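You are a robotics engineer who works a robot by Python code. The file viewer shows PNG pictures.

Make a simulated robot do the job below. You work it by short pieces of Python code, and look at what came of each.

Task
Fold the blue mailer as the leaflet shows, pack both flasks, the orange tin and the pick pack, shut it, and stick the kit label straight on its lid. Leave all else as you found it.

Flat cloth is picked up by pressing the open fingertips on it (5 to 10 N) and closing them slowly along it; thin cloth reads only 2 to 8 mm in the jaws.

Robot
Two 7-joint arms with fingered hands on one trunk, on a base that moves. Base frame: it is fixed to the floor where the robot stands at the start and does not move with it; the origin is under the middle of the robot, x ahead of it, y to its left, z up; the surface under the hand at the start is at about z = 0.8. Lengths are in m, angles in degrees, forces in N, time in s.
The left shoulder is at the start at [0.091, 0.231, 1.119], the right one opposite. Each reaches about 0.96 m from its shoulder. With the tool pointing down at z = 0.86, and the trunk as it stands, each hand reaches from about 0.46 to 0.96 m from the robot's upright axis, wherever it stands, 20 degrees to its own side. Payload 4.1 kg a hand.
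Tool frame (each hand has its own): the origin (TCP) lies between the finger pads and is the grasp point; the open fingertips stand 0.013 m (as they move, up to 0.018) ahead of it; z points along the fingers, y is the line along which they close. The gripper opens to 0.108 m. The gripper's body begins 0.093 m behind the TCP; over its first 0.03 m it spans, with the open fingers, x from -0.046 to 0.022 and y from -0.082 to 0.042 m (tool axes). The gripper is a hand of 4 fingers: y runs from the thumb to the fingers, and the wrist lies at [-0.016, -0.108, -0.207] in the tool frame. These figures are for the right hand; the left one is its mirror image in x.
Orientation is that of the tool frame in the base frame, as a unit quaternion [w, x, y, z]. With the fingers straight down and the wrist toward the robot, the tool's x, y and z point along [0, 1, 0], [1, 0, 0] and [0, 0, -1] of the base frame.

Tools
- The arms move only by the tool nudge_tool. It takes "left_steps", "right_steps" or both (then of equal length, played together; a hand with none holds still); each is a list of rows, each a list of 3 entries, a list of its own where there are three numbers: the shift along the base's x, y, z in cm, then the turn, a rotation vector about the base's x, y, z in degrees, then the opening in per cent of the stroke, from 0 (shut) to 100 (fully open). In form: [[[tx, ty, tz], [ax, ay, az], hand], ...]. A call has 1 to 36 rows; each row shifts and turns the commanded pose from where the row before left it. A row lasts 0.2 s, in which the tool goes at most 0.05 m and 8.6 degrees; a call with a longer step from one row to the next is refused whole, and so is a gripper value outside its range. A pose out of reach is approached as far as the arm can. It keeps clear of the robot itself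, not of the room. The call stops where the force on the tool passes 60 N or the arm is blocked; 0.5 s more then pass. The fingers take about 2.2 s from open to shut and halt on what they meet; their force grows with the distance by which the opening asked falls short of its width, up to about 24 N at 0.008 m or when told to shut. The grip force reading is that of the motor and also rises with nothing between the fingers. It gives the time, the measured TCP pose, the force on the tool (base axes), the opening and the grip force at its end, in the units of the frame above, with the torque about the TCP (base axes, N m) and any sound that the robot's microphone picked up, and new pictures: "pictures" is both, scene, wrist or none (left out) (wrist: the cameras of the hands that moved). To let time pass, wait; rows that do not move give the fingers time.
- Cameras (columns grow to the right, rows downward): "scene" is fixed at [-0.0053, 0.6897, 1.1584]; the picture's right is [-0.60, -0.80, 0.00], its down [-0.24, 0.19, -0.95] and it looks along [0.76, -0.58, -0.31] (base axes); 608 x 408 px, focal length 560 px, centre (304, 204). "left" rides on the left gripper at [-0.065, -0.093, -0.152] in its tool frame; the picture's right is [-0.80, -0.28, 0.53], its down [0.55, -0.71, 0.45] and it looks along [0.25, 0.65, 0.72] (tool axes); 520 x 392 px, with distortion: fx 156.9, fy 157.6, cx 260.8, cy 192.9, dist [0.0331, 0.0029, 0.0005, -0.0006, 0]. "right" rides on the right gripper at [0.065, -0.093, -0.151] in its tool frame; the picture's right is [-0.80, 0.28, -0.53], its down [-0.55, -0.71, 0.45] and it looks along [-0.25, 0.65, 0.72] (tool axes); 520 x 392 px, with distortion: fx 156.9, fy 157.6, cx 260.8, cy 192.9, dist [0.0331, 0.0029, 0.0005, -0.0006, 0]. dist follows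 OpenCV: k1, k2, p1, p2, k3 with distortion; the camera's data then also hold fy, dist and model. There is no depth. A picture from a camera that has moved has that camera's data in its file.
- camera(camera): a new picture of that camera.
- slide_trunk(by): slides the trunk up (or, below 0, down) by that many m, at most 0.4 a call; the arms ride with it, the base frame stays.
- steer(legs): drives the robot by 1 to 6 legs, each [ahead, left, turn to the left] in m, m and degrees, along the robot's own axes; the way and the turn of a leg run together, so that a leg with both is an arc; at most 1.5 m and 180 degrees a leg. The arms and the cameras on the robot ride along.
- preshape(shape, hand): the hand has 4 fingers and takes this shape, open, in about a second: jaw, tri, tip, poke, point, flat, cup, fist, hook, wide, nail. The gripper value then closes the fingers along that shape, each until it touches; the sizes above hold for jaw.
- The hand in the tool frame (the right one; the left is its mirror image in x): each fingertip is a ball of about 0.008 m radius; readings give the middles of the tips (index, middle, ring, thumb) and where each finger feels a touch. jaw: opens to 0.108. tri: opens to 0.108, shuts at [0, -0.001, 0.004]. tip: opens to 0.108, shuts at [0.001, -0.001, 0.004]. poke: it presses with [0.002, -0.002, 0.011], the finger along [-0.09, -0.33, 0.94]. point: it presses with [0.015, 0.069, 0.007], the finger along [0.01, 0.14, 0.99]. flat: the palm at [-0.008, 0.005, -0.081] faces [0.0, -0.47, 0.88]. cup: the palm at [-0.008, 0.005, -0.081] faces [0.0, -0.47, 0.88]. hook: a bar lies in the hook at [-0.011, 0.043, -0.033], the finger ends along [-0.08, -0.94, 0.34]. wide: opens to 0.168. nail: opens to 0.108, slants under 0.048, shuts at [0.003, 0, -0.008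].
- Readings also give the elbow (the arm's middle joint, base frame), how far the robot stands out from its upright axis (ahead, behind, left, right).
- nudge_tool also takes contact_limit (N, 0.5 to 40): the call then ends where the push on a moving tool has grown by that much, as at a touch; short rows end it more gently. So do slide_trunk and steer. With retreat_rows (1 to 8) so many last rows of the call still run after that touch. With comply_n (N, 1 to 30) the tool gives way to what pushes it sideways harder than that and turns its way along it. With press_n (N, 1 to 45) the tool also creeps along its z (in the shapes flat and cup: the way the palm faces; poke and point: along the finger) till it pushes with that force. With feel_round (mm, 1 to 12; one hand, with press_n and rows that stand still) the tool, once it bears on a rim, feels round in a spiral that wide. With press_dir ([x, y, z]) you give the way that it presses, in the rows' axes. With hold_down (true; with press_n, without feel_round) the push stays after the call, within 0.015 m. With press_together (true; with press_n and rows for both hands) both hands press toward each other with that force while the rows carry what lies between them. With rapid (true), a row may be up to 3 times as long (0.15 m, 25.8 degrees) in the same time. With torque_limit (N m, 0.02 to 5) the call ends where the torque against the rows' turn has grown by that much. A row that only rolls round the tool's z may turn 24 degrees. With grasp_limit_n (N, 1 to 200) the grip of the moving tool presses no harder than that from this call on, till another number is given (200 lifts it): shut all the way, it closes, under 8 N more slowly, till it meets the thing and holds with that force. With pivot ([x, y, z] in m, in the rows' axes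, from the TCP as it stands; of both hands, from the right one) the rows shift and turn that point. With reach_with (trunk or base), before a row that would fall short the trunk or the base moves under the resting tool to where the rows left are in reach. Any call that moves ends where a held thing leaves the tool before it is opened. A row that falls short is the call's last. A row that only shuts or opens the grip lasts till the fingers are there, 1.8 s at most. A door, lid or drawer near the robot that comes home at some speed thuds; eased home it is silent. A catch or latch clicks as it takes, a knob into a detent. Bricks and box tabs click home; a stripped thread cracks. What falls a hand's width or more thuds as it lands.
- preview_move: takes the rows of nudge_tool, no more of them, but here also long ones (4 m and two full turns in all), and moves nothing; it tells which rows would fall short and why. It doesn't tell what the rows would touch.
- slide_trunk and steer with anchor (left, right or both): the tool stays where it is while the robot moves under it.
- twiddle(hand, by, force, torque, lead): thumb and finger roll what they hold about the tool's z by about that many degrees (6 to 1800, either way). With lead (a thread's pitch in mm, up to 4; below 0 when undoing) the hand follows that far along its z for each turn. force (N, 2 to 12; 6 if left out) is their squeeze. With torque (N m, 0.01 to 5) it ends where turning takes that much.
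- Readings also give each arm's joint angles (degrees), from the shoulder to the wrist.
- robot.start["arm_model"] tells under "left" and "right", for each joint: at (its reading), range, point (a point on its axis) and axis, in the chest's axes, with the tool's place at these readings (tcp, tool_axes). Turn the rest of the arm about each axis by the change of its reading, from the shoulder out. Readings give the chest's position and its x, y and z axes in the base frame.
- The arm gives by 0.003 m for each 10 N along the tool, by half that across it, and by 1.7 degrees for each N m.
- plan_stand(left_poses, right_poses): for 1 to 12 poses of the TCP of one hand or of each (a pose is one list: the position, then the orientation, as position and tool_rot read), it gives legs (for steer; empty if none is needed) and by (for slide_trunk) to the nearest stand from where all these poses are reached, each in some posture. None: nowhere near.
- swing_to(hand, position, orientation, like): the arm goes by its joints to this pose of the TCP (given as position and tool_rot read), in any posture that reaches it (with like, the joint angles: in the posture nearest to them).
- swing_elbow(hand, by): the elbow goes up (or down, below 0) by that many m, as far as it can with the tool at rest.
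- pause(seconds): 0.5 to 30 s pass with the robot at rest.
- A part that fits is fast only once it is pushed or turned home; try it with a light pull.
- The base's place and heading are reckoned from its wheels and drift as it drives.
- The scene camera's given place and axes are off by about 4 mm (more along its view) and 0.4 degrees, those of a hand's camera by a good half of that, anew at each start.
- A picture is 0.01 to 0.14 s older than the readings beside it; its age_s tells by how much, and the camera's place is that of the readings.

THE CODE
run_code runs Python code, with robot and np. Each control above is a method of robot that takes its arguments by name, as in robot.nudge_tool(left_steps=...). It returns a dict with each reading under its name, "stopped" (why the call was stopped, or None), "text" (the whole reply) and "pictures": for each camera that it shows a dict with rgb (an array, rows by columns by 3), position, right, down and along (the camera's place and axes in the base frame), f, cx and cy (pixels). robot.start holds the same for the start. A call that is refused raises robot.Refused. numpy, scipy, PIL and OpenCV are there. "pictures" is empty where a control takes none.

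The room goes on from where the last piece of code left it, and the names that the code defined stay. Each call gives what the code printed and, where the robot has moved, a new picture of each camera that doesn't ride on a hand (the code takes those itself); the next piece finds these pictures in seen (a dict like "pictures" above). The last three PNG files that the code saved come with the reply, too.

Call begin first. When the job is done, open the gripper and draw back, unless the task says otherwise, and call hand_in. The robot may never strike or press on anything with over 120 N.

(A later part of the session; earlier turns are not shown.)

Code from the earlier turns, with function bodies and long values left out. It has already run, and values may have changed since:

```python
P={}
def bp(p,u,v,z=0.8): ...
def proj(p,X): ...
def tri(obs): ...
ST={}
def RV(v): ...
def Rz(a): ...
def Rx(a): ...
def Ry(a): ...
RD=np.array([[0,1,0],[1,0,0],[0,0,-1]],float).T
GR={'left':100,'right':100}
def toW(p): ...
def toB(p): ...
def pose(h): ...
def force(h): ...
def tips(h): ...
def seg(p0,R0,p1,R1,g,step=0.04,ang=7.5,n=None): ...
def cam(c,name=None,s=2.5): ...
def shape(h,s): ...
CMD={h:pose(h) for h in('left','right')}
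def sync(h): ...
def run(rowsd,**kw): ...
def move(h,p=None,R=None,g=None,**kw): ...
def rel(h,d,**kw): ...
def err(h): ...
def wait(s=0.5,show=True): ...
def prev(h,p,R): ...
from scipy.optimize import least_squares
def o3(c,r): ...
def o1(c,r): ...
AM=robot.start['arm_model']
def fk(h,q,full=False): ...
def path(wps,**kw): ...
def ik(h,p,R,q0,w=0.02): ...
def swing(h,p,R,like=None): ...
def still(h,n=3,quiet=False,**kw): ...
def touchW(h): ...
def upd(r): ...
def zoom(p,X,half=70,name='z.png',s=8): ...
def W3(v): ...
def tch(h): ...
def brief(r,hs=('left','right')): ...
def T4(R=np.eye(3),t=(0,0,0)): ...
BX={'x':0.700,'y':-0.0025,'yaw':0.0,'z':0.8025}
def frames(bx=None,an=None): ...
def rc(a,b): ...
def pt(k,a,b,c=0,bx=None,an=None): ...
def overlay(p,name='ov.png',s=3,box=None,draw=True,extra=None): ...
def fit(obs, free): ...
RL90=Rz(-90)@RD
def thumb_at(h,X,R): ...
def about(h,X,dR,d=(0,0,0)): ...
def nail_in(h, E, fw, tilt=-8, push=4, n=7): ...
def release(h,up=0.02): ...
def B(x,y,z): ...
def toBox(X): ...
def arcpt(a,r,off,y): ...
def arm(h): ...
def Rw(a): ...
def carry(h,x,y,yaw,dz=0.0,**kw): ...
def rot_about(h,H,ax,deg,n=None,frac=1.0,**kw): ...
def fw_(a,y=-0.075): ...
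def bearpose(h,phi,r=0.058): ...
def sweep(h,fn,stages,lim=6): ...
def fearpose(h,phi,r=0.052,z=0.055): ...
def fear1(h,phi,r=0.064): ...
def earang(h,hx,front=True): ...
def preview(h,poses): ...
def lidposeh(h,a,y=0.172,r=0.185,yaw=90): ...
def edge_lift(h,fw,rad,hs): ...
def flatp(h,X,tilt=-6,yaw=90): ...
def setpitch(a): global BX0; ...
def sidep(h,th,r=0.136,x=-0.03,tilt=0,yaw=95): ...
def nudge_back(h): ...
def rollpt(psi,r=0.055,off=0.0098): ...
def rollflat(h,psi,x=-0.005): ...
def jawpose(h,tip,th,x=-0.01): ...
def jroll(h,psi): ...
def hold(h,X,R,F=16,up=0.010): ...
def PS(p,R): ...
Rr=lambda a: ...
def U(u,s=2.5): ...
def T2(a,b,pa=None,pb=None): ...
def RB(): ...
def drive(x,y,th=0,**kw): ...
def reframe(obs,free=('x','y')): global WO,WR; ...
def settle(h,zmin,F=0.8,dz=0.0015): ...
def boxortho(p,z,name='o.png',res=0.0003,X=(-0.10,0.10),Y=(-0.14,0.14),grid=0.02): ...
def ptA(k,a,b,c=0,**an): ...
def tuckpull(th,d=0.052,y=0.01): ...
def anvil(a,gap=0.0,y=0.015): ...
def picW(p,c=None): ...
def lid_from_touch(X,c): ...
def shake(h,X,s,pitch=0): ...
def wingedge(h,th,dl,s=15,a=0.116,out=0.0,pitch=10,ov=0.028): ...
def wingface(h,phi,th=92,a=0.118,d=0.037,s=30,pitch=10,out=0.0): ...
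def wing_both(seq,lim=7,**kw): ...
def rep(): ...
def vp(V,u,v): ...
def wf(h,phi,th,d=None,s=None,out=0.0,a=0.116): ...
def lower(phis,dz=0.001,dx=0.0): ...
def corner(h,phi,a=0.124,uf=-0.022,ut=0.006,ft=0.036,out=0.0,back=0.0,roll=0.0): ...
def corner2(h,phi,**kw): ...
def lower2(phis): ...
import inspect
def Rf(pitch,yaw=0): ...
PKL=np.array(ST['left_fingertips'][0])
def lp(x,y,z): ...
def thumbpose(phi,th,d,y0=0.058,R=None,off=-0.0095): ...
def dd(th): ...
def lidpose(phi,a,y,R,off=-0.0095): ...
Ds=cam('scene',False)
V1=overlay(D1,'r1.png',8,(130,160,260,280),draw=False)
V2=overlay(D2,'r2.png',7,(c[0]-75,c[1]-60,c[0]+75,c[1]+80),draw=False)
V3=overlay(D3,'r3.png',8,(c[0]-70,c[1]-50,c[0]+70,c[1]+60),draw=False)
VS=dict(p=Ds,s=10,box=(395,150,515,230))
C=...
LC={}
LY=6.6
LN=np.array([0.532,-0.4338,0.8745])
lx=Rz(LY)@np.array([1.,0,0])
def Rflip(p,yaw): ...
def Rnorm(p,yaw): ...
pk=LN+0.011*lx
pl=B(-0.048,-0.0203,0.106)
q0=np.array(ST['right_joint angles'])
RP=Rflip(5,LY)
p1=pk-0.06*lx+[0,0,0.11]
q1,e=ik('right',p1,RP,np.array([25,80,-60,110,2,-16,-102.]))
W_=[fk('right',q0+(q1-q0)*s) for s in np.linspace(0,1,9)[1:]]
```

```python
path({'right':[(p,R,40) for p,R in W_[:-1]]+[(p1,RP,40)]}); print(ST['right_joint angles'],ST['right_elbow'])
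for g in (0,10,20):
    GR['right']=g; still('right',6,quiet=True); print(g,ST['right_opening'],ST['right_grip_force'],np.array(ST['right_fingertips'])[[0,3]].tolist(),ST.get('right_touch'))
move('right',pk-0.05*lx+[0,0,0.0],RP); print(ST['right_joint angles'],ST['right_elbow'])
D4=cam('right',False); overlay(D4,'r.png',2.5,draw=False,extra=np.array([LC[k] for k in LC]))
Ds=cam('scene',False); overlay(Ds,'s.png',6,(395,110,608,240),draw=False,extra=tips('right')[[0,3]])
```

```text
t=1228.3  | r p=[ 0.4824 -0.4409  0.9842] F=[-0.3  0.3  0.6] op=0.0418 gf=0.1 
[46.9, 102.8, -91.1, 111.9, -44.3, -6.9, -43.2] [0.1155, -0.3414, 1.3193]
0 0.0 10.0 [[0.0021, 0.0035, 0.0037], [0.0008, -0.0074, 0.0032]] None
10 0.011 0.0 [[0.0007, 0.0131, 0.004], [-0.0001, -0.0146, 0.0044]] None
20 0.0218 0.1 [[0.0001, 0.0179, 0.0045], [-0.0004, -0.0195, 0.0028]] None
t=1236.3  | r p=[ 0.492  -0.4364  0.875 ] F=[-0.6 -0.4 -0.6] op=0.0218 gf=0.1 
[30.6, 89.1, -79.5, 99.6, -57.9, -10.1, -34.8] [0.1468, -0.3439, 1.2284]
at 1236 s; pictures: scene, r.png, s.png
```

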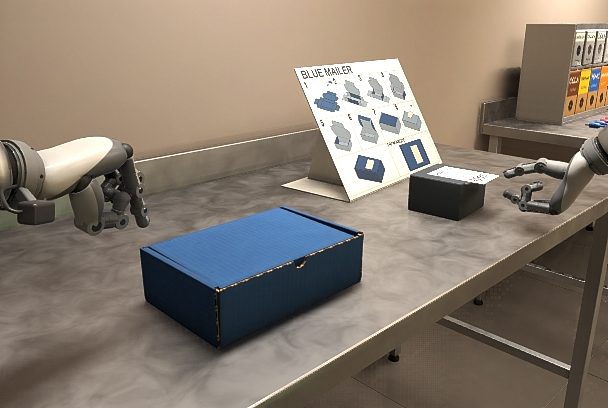

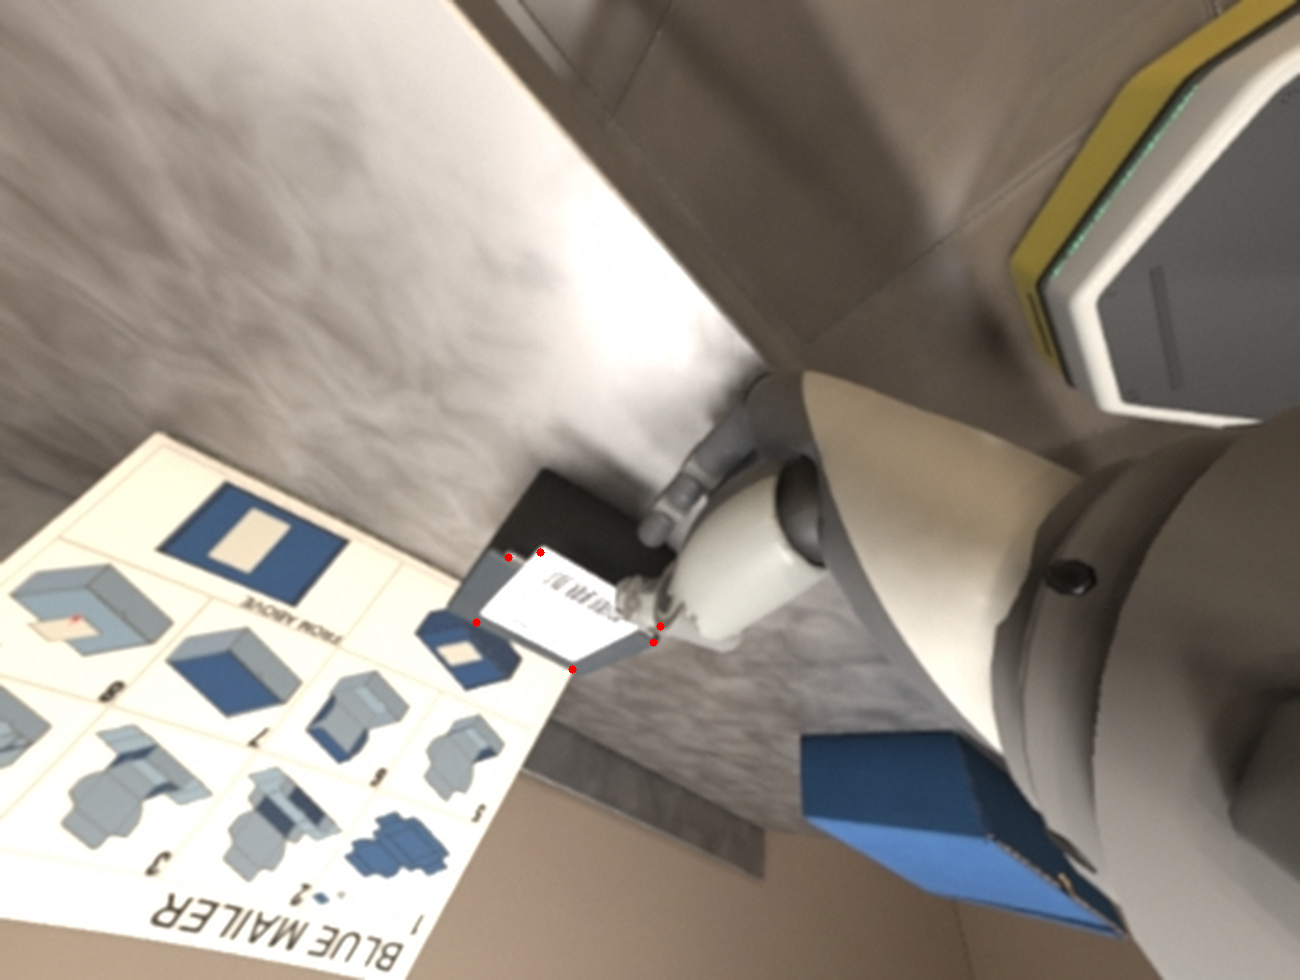

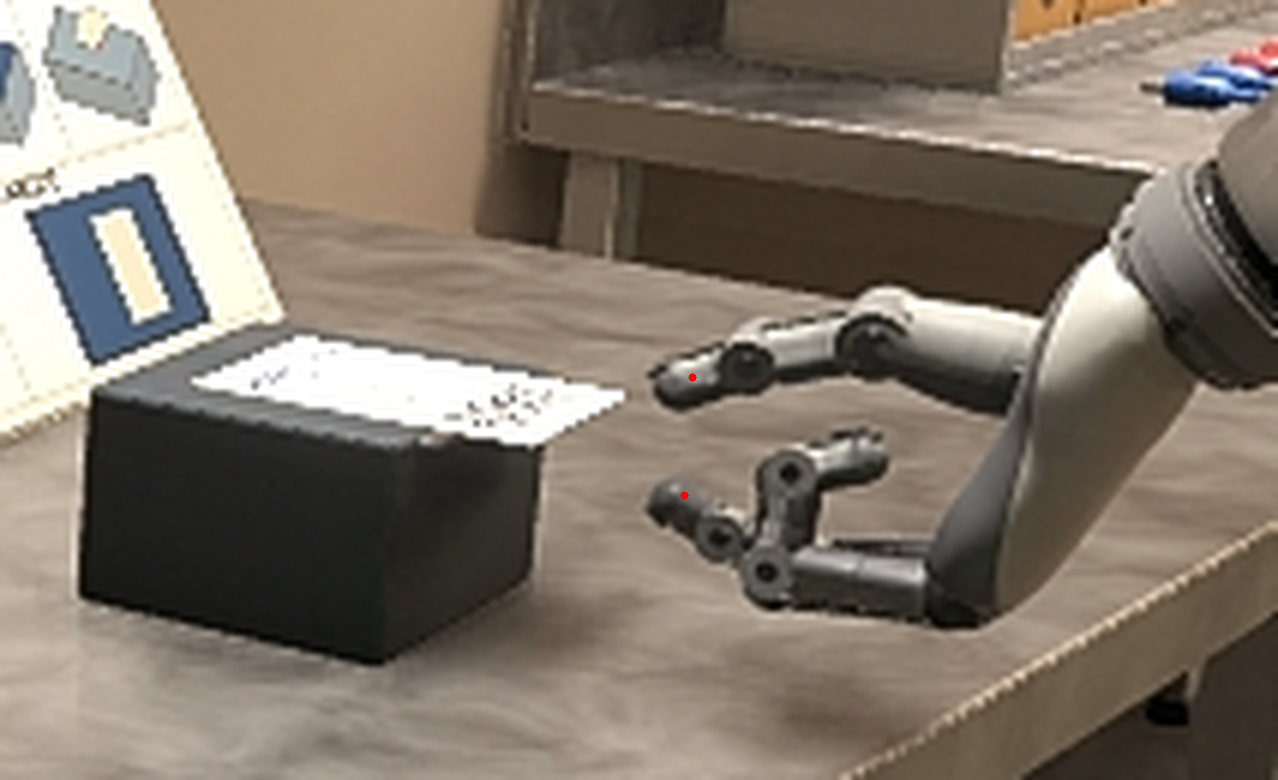

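```python
V4=dict(p=D4,s=2.5,box=(0,0))
for k,uv in (('NR',(543,545)),('FR',(479,615)),('FL',(578,660))):
    w=[vp(*o) for o in C[k] if o[0] is not VS]+[vp(V4,*uv)]*2; print(k,tri(w)[0].round(4),np.round(tri(w)[1],4))
LN=np.array([0.531,-0.4338,0.8725]); PC=np.array([0.001,-0.001,0.004])
pk=LN+0.0115*lx
move('right',pk-0.02*lx-RP@PC,RP,step=0.02); move('right',pk-RP@PC,RP,step=0.005,contact_limit=2)
D5=cam('right',False); overlay(D5,'r.png',7,(170,170,330,290),draw=False)
Ds=cam('scene',False); overlay(Ds,'s.png',10,(420,140,550,225),draw=False)
```

```text
NR [ 0.537  -0.4731  0.8685] [0.0012 0.0009 0.0003 0.0003]
FR [ 0.6556 -0.4597  0.8706] [0.0011 0.0014 0.0025 0.0011 0.0011]
FL [ 0.6473 -0.3797  0.868 ] [0.0016 0.001  0.0042 0.0024 0.0024]
t=1237.2  | r p=[ 0.5203 -0.4341  0.8729] F=[-0.2  0.2 -0.3] op=0.0218 gf=0.1 
t=1238.6  | r p=[ 0.5392 -0.4329  0.8714] F=[-0.7 -0.  -0.2] op=0.0218 gf=0.0
at 1239 s; pictures: scene, r.png, s.png
```

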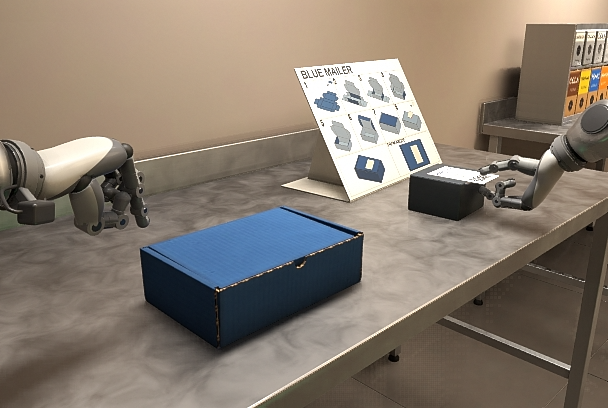

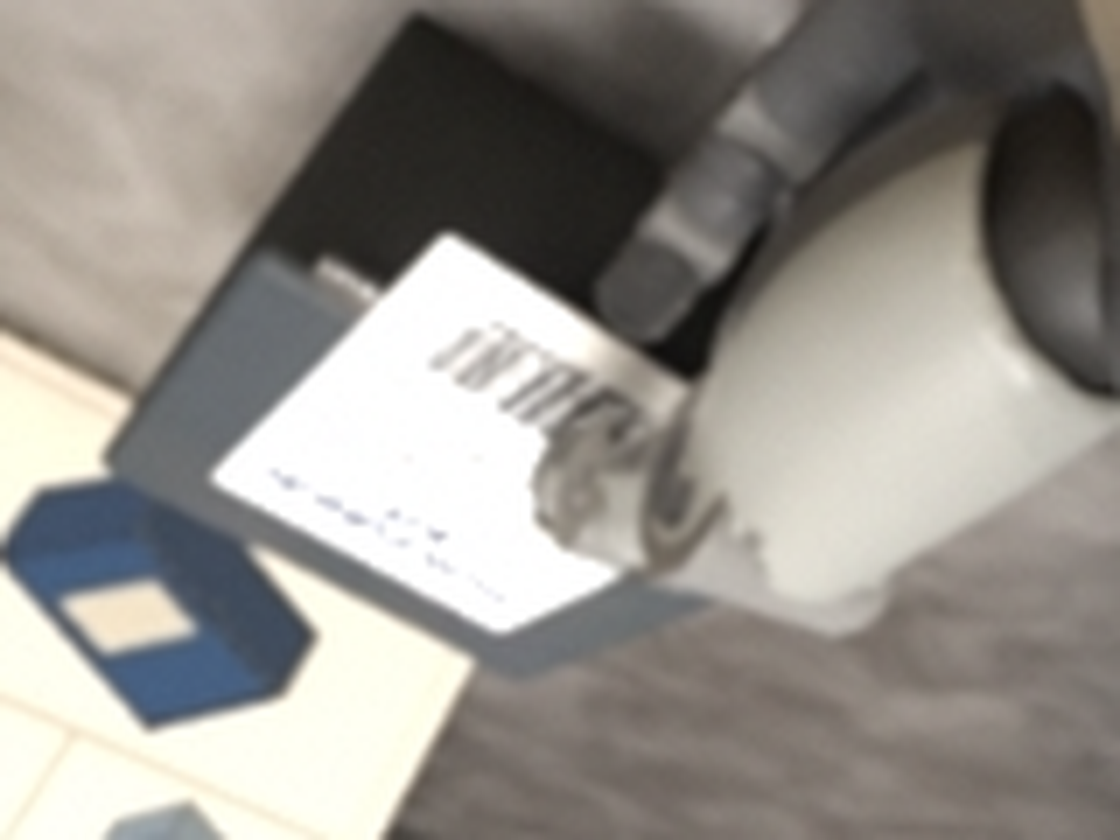

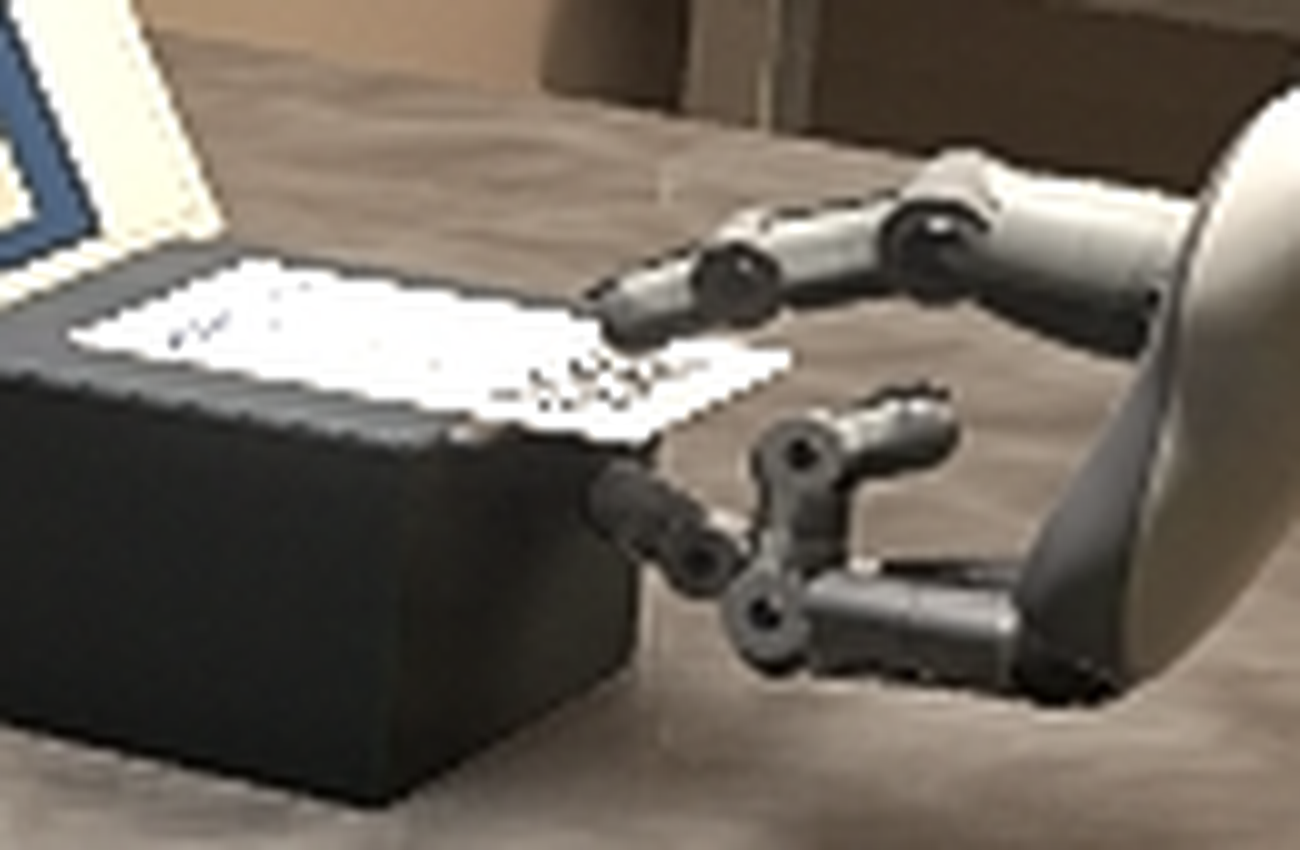

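```python
V5=overlay(D5,'r.png',7,(170,170,330,290),draw=False,extra=tips('right')[[0,3]])
VS2=dict(p=Ds,s=10,box=(420,140))
def px(V,X): return (proj(V['p'],np.atleast_2d(X))+0.5-np.array(V['box'][:2]))*V['s']-0.5
print(px(V5,tips('right')[[0,3]]), px(VS2,tips('right')[[0,3]]))
LCN={'NL':(0,0.039),'NR':(0,-0.039),'FL':(0.118,0.039),'FR':(0.118,-0.039)}
def labfit(V,obs,x0,flat=True,shift=(0,0)):
    def f(x):
        R=Rz(x[3])@(np.eye(3) if flat else Ry(x[4])@Rx(x[5]))
        return np.concatenate([(px(V,x[:3]+R@np.array([*LCN[k],0]))[0]+np.array(shift)-np.array(uv))/V['s'] for k,uv in obs.items()])
    s=least_squares(f,x0[:4] if flat else x0,x_scale=([.001]*3+[1]*3)[:4 if flat else 6]); print(s.x.round(4),s.fun.round(2)); return s.x
x0=np.r_[LN,LY,0,0]
labfit(V5,{'NR':(449,228),'FR':(209,474),'FL':(500,635)},x0)
d=np.array([624,405])-px(VS2,tips('right')[[0,3]]).mean(0); print(d)
labfit(VS2,{'NL':(635,442),'NR':(795,355),'FL':(68,336),'FR':(255,258)},x0,shift=d)
print(tips('right')[[0,3]].mean(0))
```

```text
[[630.5884 314.5751]
 [570.7145 503.23  ]] [[644.5428 496.0035]
 [655.6134 304.8181]]
[ 0.529  -0.4342  0.8694  6.0019] [ 0.08 -0.1  -0.06  0.43 -0.07 -0.31]
[-26.0781   4.5892]
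[ 0.5397 -0.4635  0.868   4.7894] [-0.18 -0.25  0.29  0.22  0.23 -0.26 -0.34  0.32]
[ 0.5428 -0.4323  0.8719]
at 1239 s; pictures: r.png
```

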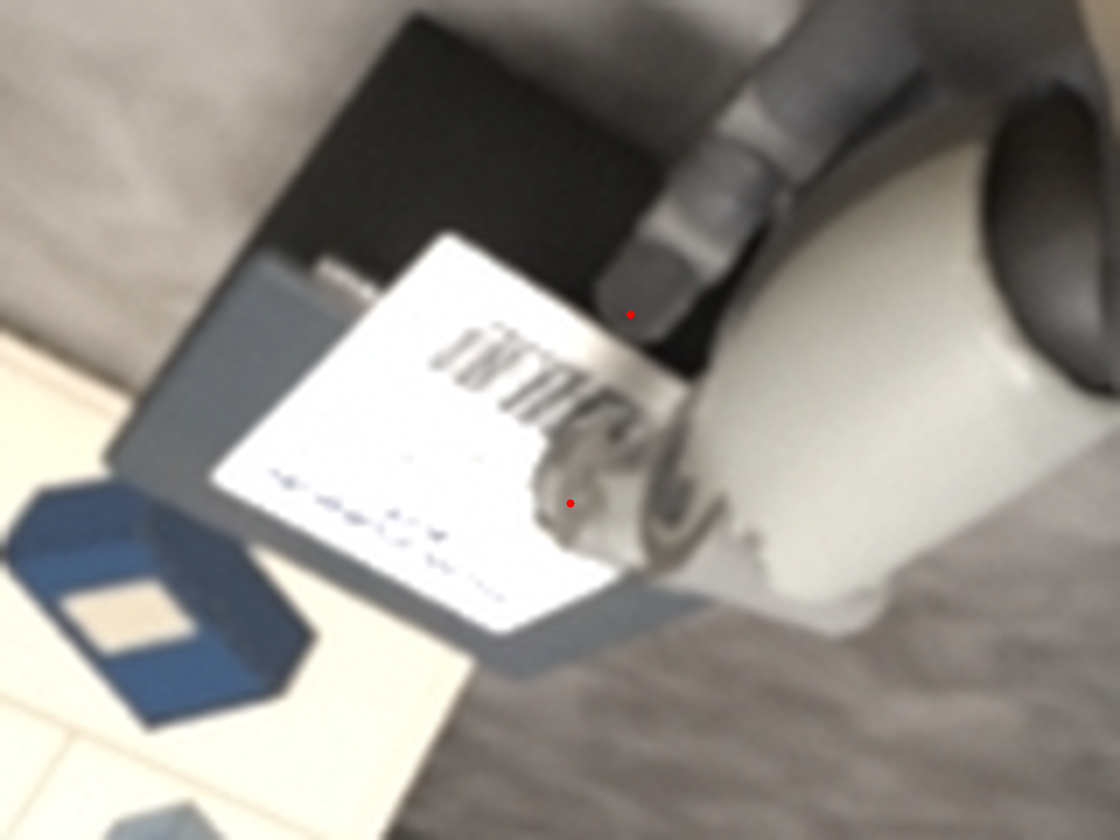

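```python
rel('right',np.array([0,0,0.0015])-0.0015*lx,quiet=True)
for g in (10,5,0):
    GR['right']=g; still('right',4,grasp_limit_n=10); print(np.array(ST['right_fingertips'])[[0,3]].tolist())
D6=cam('right',False); V6=overlay(D6,'r.png',7,(170,170,330,290),draw=False)
Ds=cam('scene',False); overlay(Ds,'s.png',10,(420,140,550,225),draw=False)
```

```text
t=1241.0  | r p=[ 0.5375 -0.4334  0.873 ] F=[0.2 0.1 0.5] op=0.0107 gf=0.1 
[[0.0009, 0.0128, 0.0042], [-0.0007, -0.0144, 0.0039]]
t=1242.5  | r p=[ 0.5372 -0.4333  0.8734] F=[0.  0.2 1.4] op=0.0054 gf=0.0 tch=[None, None, None, [0.5422, -0.4338, 0.8762]] 
[[0.0018, 0.0091, 0.0042], [0.0007, -0.0102, 0.0024]]
t=1244.0  | r p=[ 0.5386 -0.4326  0.8733] F=[0.6 0.4 1.7] op=0.0032 gf=9.8 tch=[[0.5408, -0.4354, 0.876], None, None, [0.5414, -0.4331, 0.8752]] 
[[0.0037, 0.0037, 0.0027], [0.0006, -0.0078, 0.0025]]
at 1244 s; pictures: scene, r.png, s.png
```

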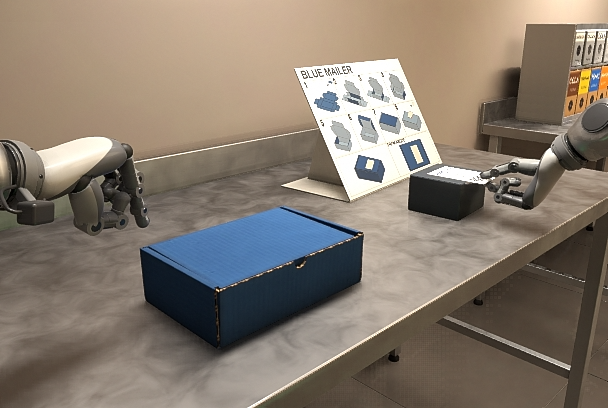

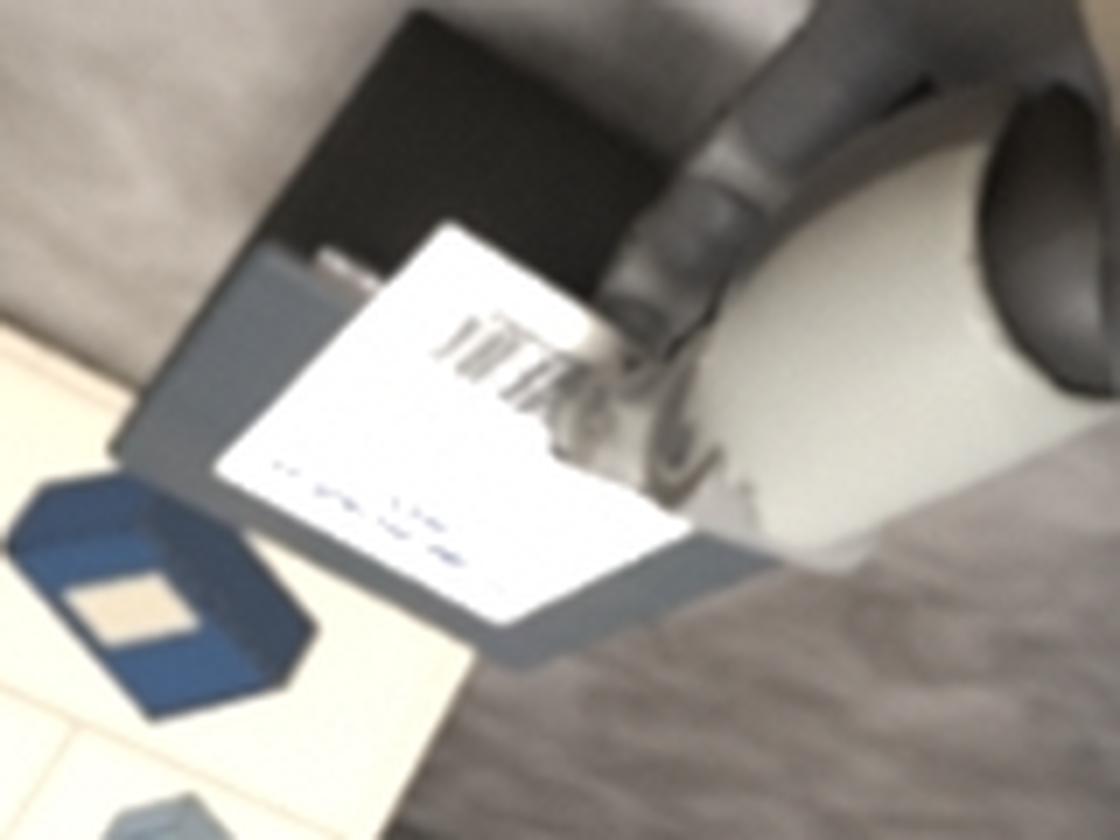

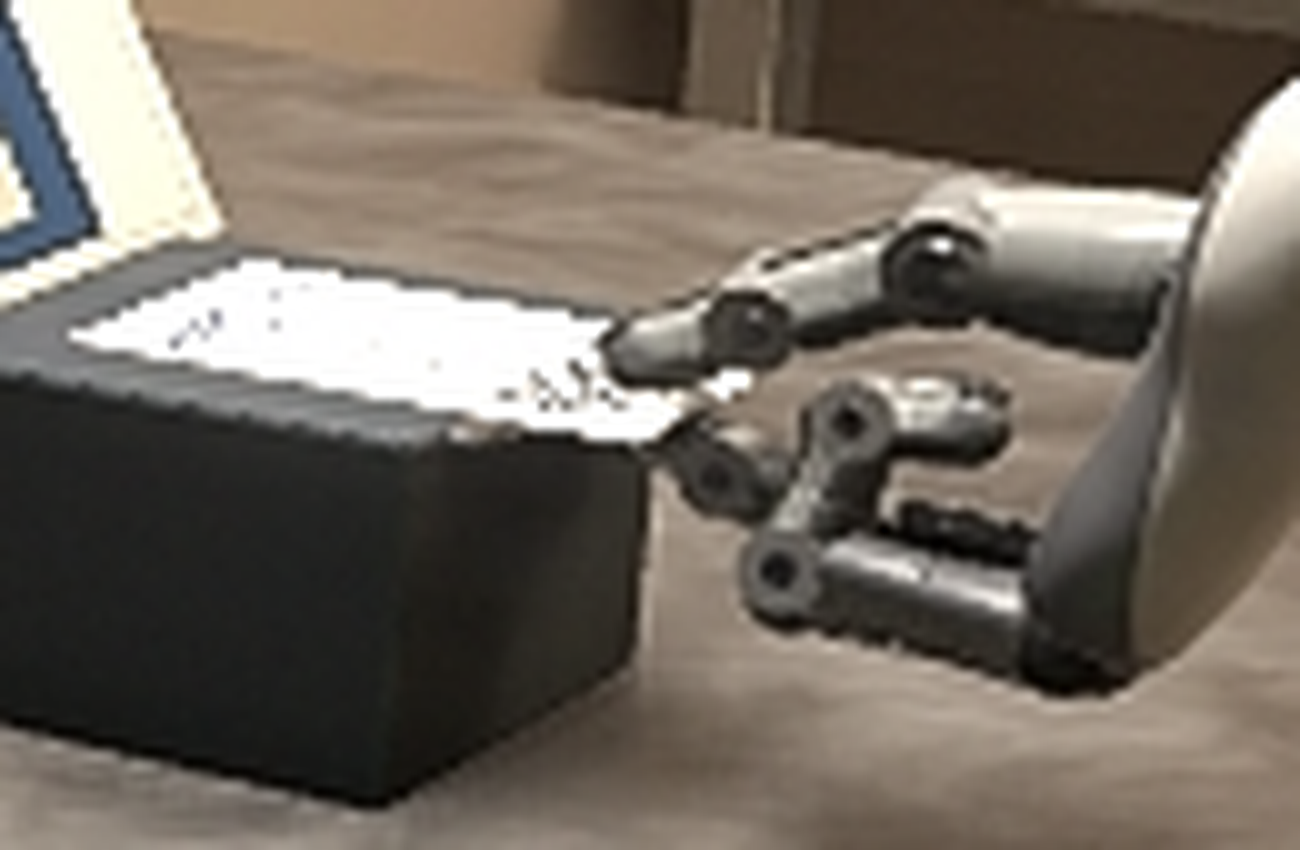

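```python
GR['right']=20; still('right',5)
path({'right':[(CMD['right'][0]-0.05*lx,None,None),(CMD['right'][0]-0.06*lx+[0,0,0.06],None,None)]})
shape('right','tri')
for g in (0,5,10,20):
    GR['right']=g; still('right',8,quiet=True); print(g,ST['right_opening'],ST['right_grip_force'],np.array(ST['right_fingertips'])[[0,1,3]].tolist(),ST.get('right_touch'))
Ds=cam('scene',False); overlay(Ds,'s.png',10,(420,140,550,225),draw=False)
```

```text
t=1246.2  | r p=[ 0.5372 -0.4338  0.8717] F=[0.3 0.2 0.5] op=0.0188 gf=0.0 
t=1247.5  | r p=[ 0.4775 -0.4405  0.9345] F=[-0.3  0.2  0.3] op=0.0184 gf=0.1 
t=1248.4  | r p=[ 0.4788 -0.4393  0.9341] F=[ 0.3 -0.5  0.4] op=0.1014 gf=0.0 
[[ 0.0075  0.0606  0.0035]
 [-0.0113  0.0565  0.005 ]
 [-0.0276 -0.0082 -0.0591]
 [-0.0076 -0.0597  0.0021]]
0 0.0002 10.1 [[0.0101, 0.0039, 0.004], [-0.0097, 0.0014, 0.0024], [0.0033, -0.0056, 0.0028]] None
5 0.0042 0.1 [[0.01, 0.0102, 0.0045], [-0.0101, 0.0109, 0.0038], [0.0001, -0.0106, 0.0037]] None
10 0.0095 0.0 [[0.0097, 0.0129, 0.0048], [-0.0098, 0.0116, 0.0042], [0.0003, -0.0142, 0.003]] None
20 0.0197 0.1 [[0.0092, 0.0174, 0.004], [-0.0104, 0.0176, 0.0045], [-0.0009, -0.0193, 0.0025]] None
at 1261 s; pictures: scene, s.png
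```

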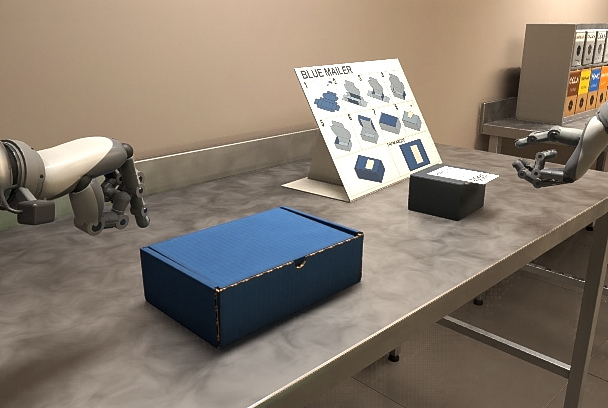

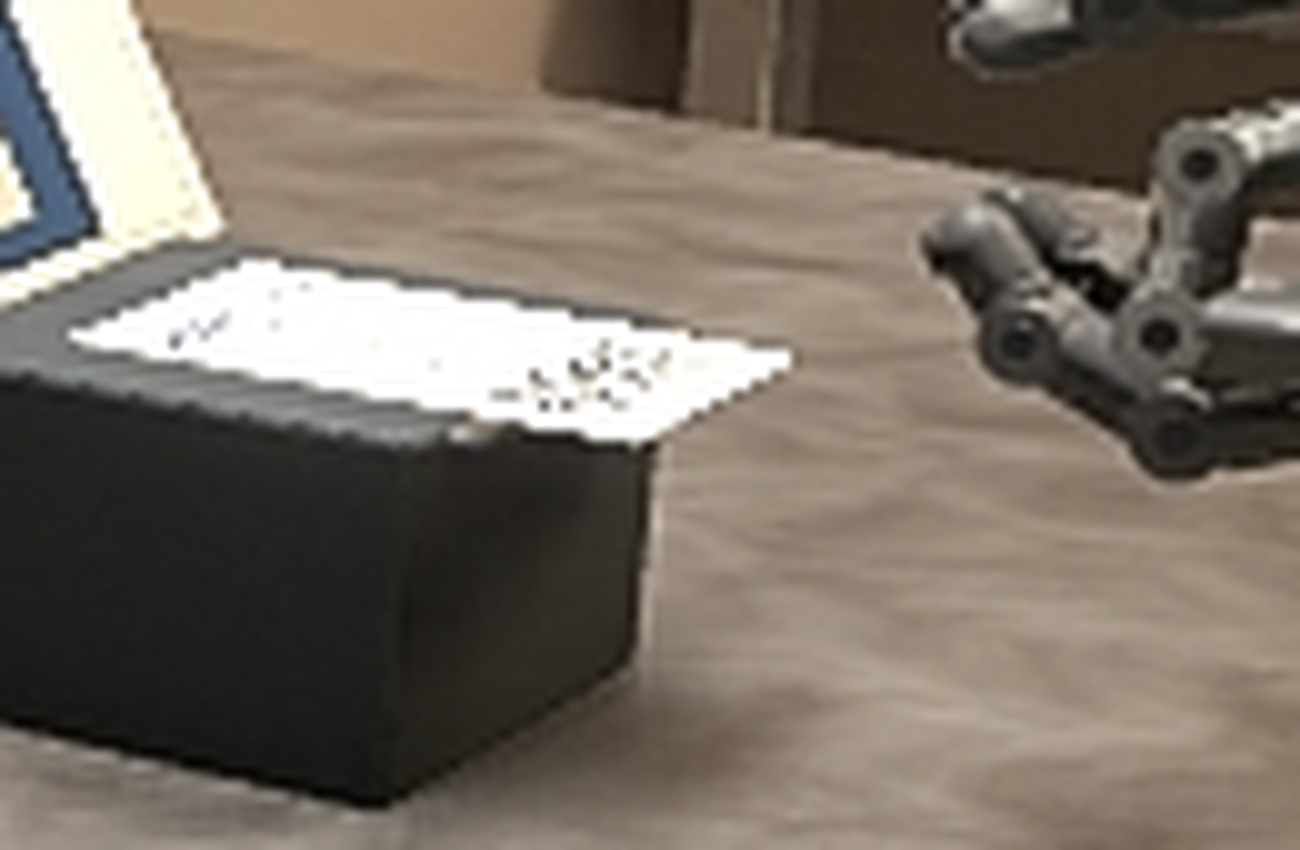

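```python
PC=np.array([0,-0.001,0.0035]); pk=np.array([0.5425,-0.4328,0.8755])
path({'right':[(pk-0.05*lx-RP@PC,RP,20),(pk-0.015*lx-RP@PC,RP,20)]},step=0.02); move('right',pk-RP@PC,RP,step=0.005,contact_limit=2)
for g in (8,4,0):
    GR['right']=g; still('right',4,grasp_limit_n=14); print(np.array(ST['right_fingertips'])[[0,1,3]].tolist())
still('right',3)
D6=cam('right',False); V6=overlay(D6,'r.png',7,(170,170,330,290),draw=False); G0=pose('right')
Ds=cam('scene',False); overlay(Ds,'s.png',10,(420,140,550,225),draw=False)
```

```text
t=1262.0  | r p=[ 0.5229 -0.4354  0.8779] F=[-0.3 -0.3  0.6] op=0.0197 gf=0.0 
t=1263.0  | r p=[ 0.5392 -0.4343  0.8758] F=[-0.3 -0.4  0.2] op=0.0197 gf=0.1 
t=1264.7  | r p=[ 0.5391 -0.4346  0.8757] F=[0.1 0.3 0.4] op=0.0080 gf=0.1 
[[0.0096, 0.0116, 0.0051], [-0.0089, 0.0126, 0.004], [0.0005, -0.0144, 0.0039]]
t=1266.2  | r p=[ 0.539  -0.4344  0.8759] F=[0.  0.1 0.2] op=0.0052 gf=0.0 
[[0.0097, 0.0086, 0.0041], [-0.0086, 0.0098, 0.0033], [0.0013, -0.0103, 0.0038]]
t=1267.7  | r p=[ 0.539  -0.4343  0.876 ] F=[ 0.  -0.1 -0.1] op=0.0002 gf=13.7 tch=[[0.5446, -0.4443, 0.8758], [0.5412, -0.4243, 0.8766], None, [0.5422, -0.4353, 0.8767]] 
[[0.0091, 0.005, 0.0035], [-0.0086, 0.0047, 0.0033], [0.0015, -0.0067, 0.0031]]
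t=1268.8  | r p=[ 0.539  -0.4343  0.876 ] F=[-0.   0.2 -0. ] op=0.0002 gf=13.8 tch=[[0.5437, -0.4432, 0.8754], [0.5406, -0.425, 0.8772], None, [0.5416, -0.4347, 0.8767]]
at 1269 s; pictures: scene, r.png, s.png
```

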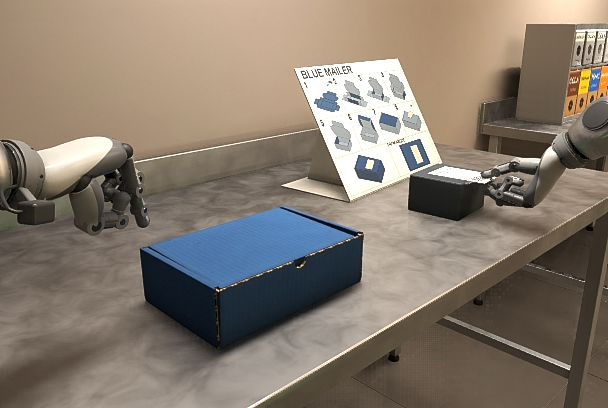

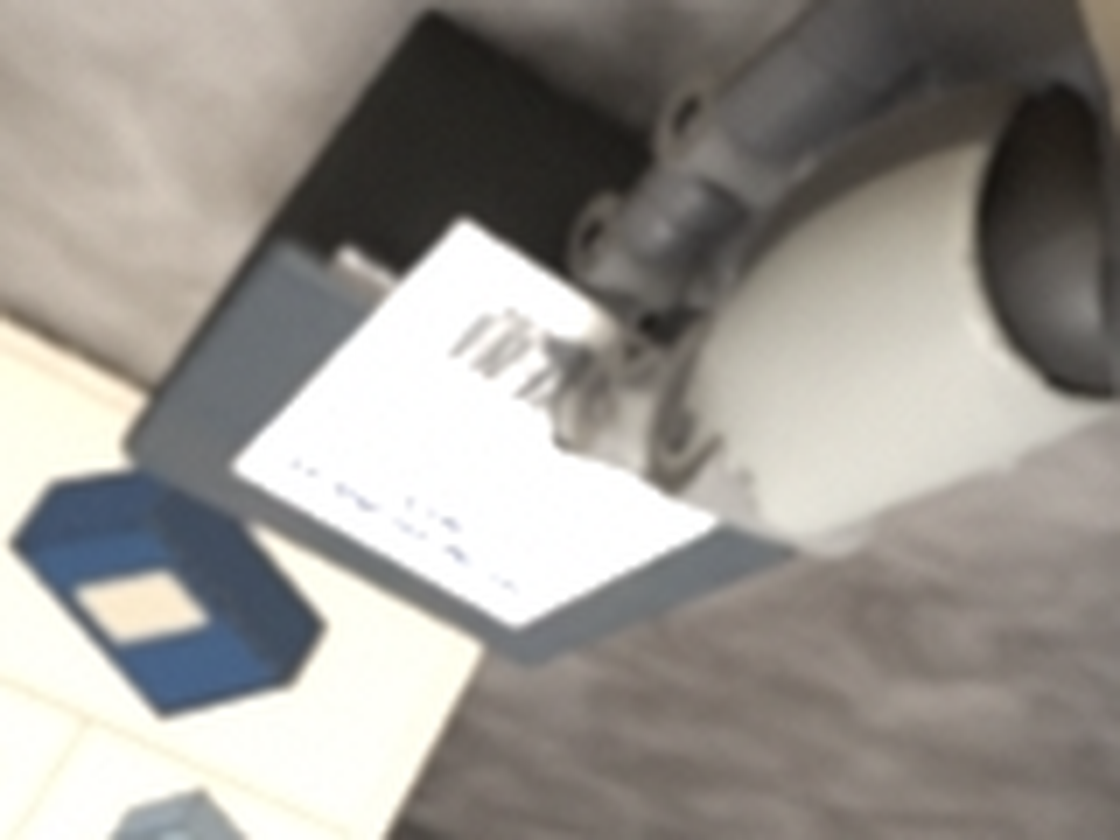

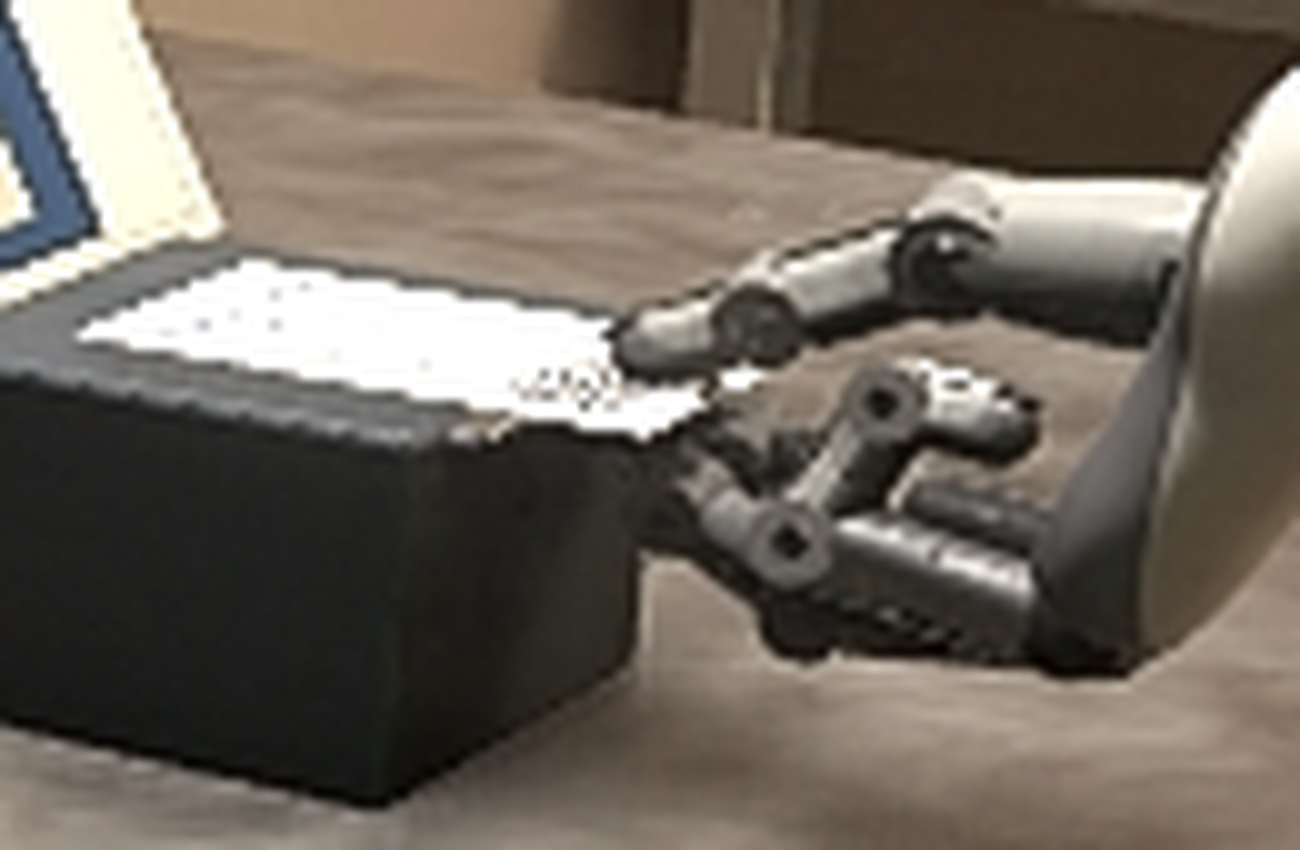

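```python
for d in ([-0.002,0.002],[-0.004,0.004],[-0.008,0.008]):
    r=rel('right',d[0]*lx+[0,0,d[1]],step=0.002)
    if r['stopped'] or np.linalg.norm(force('right'))>5: break
D7=cam('right',False); V7=overlay(D7,'r.png',7,(170,170,330,290),draw=False)
Ds=cam('scene',False); overlay(Ds,'s.png',10,(420,140,550,225),draw=False)
```

```text
t=1269.7  | r p=[ 0.5366 -0.4354  0.8776] F=[-0.2 -0.4 -0.8] op=0.0002 gf=14.5 tch=[[0.5415, -0.4448, 0.8773], [0.5389, -0.4262, 0.8783], None, [0.5398, -0.4364, 0.8781]] 
t=1270.8  | r p=[ 0.5326 -0.4343  0.8813] F=[-0.2  0.4 -0.4] op=0.0002 gf=14.0 tch=[[0.5378, -0.4428, 0.882], [0.5348, -0.4246, 0.8818], None, [0.5356, -0.4352, 0.882]] 
t=1272.5  | r p=[ 0.5253 -0.4345  0.8882] F=[-0.1 -0.8 -0.2] op=0.0002 gf=13.9 tch=[[0.5304, -0.4428, 0.8878], [0.5275, -0.4249, 0.8891], None, [0.5287, -0.4341, 0.8889]]
at 1272 s; pictures: scene, r.png, s.png
```

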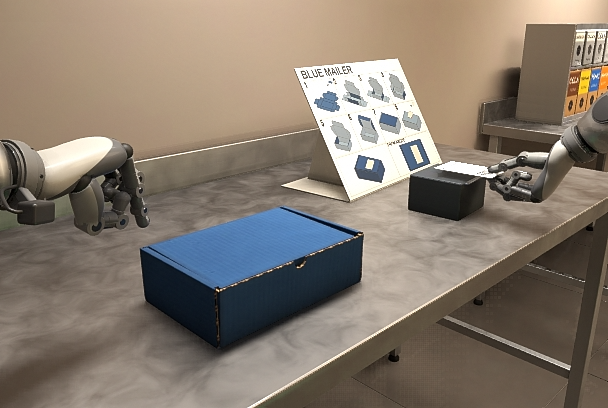

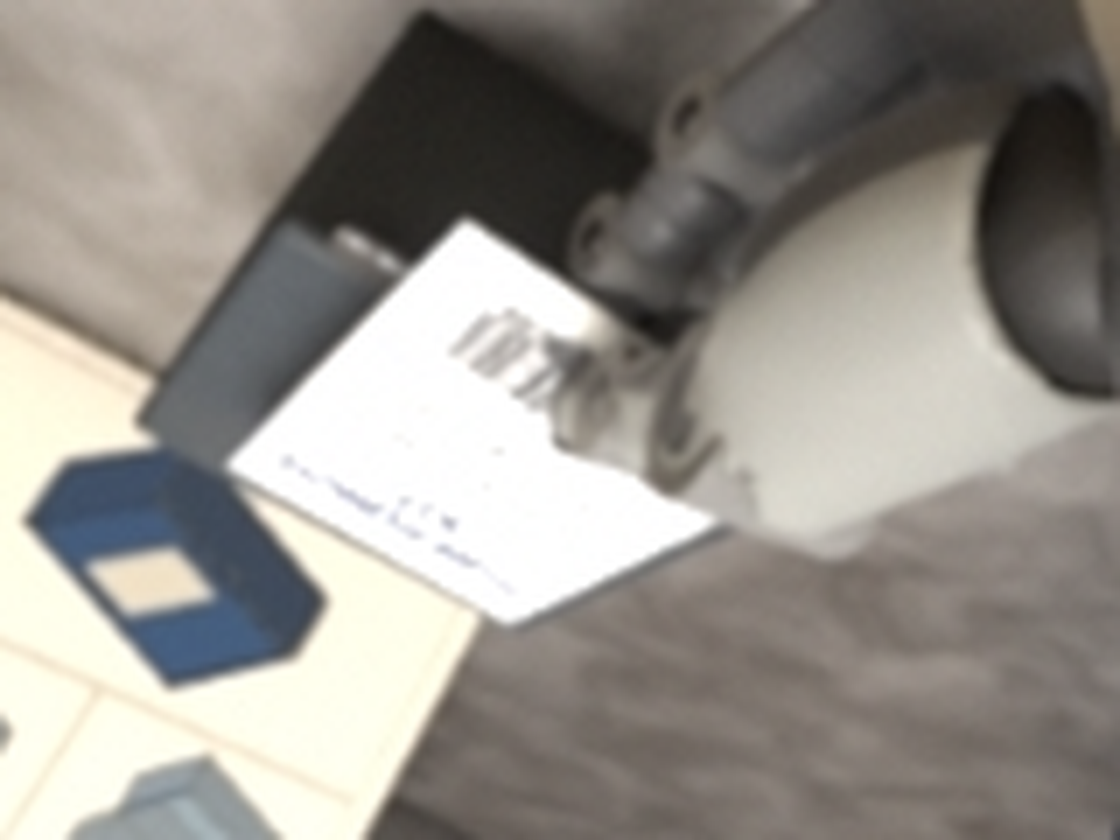

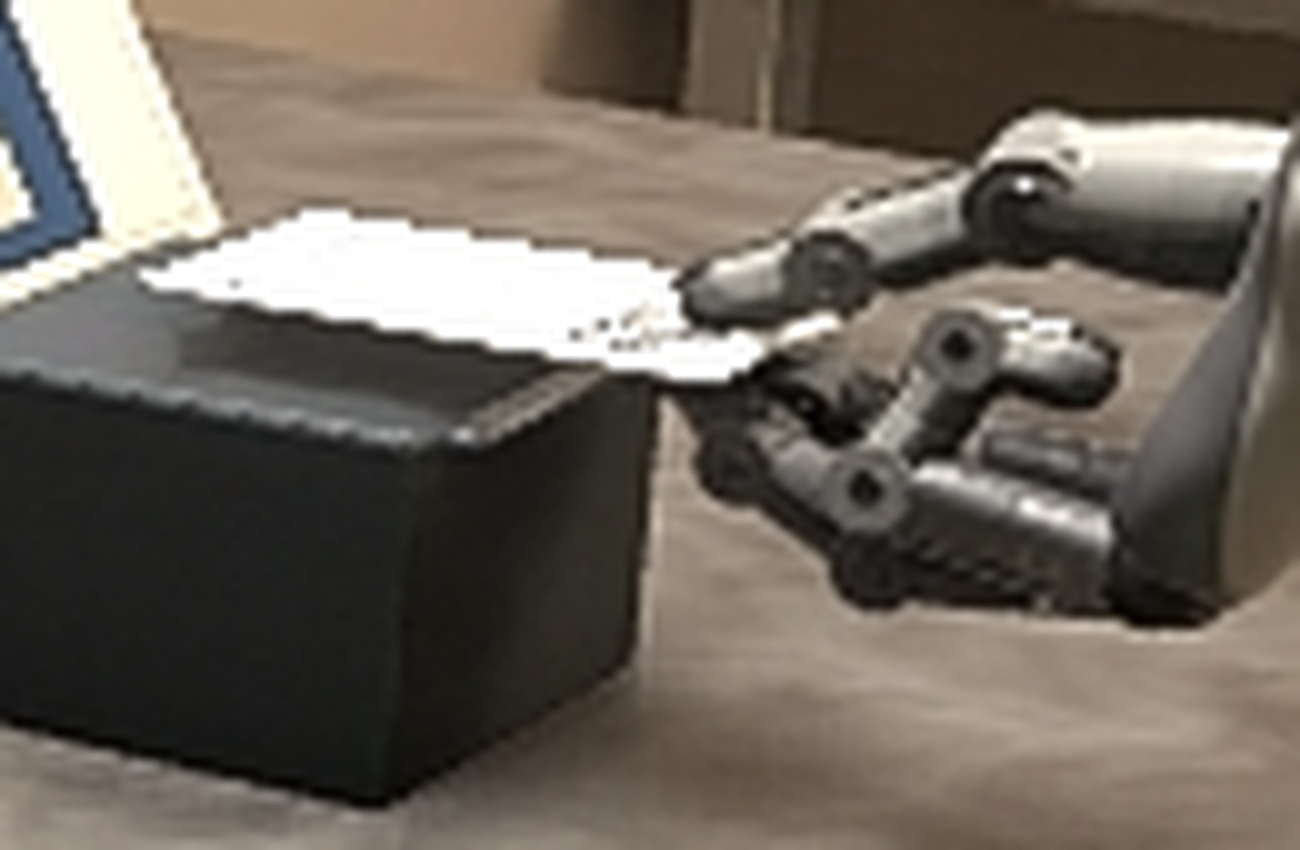

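```python
RL=Rflip(21,BX['yaw']-0.0)
hov=B(-0.045,-0.0203,0.135)-RL@PC
way=[(CMD['right'][0]+[-0.01,0,0.07],RP),(np.array([0.53,-0.2,0.97]),Rflip(15,15)),(hov+[0,0,0.03],RL),(hov,RL)]
preview('right',way+[(hov-[0,0,0.03],RL),(hov-[0.05,0,0.03],RL)])
```

```text
every row is in reach
right fingertips at the last pose, as now bent (base frame): [[0.51, 0.288, 0.899], [0.508, 0.305, 0.899], [0.44, 0.314, 0.936], [0.513, 0.296, 0.911]]
at 1272 s; pictures: scene
```

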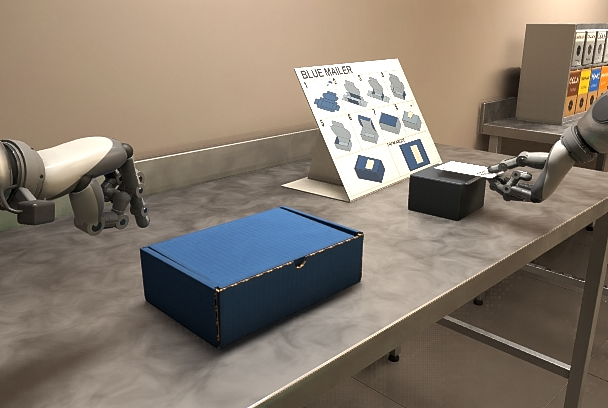

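```python
SC0=cam('scene',False)
path({'right':[(p,R,None) for p,R in way]},step=0.02,ang=4); print(ST['right_joint angles'],ST['right_elbow'])
RL2=Rz(30)@Rx(-12)@RL90
move('left',B(0.075,0.10,0.17)-RL2@PKL,RL2); print(ST['left_joint angles'],ST['left_elbow'])
for c in ['scene','left','right']: cam(c,False)
Vs=overlay(P['scene'],'s.png',4,(120,150,400,360),draw=False)
Vl=overlay(P['left'],'l.png',2.5,draw=False); Vr=overlay(P['right'],'r.png',2.5,draw=False)
```

```text
t=1280.1  | r p=[0.5554 0.0627 0.9352] F=[ 0.8 -0.4 -0.7] op=0.0002 gf=14.0 tch=[[0.559, 0.0532, 0.9339], [0.5578, 0.0714, 0.9345], None, [0.559, 0.0618, 0.9357]] 
[94.1, 28.2, -111.9, 123.2, 40.9, -69.9, -54.7] [0.4553, 0.0061, 1.284]
t=1282.2  | l p=[0.6764 0.1841 0.9723] F=[-0.5 -0.6 -1.6] op=0.0002 gf=0.0 
[90.0, 63.3, -117.7, 97.8, 4.0, 6.0, 89.8] [0.3507, 0.7541, 1.3164]
at 1282 s; pictures: scene, s.png, l.png, r.png
```

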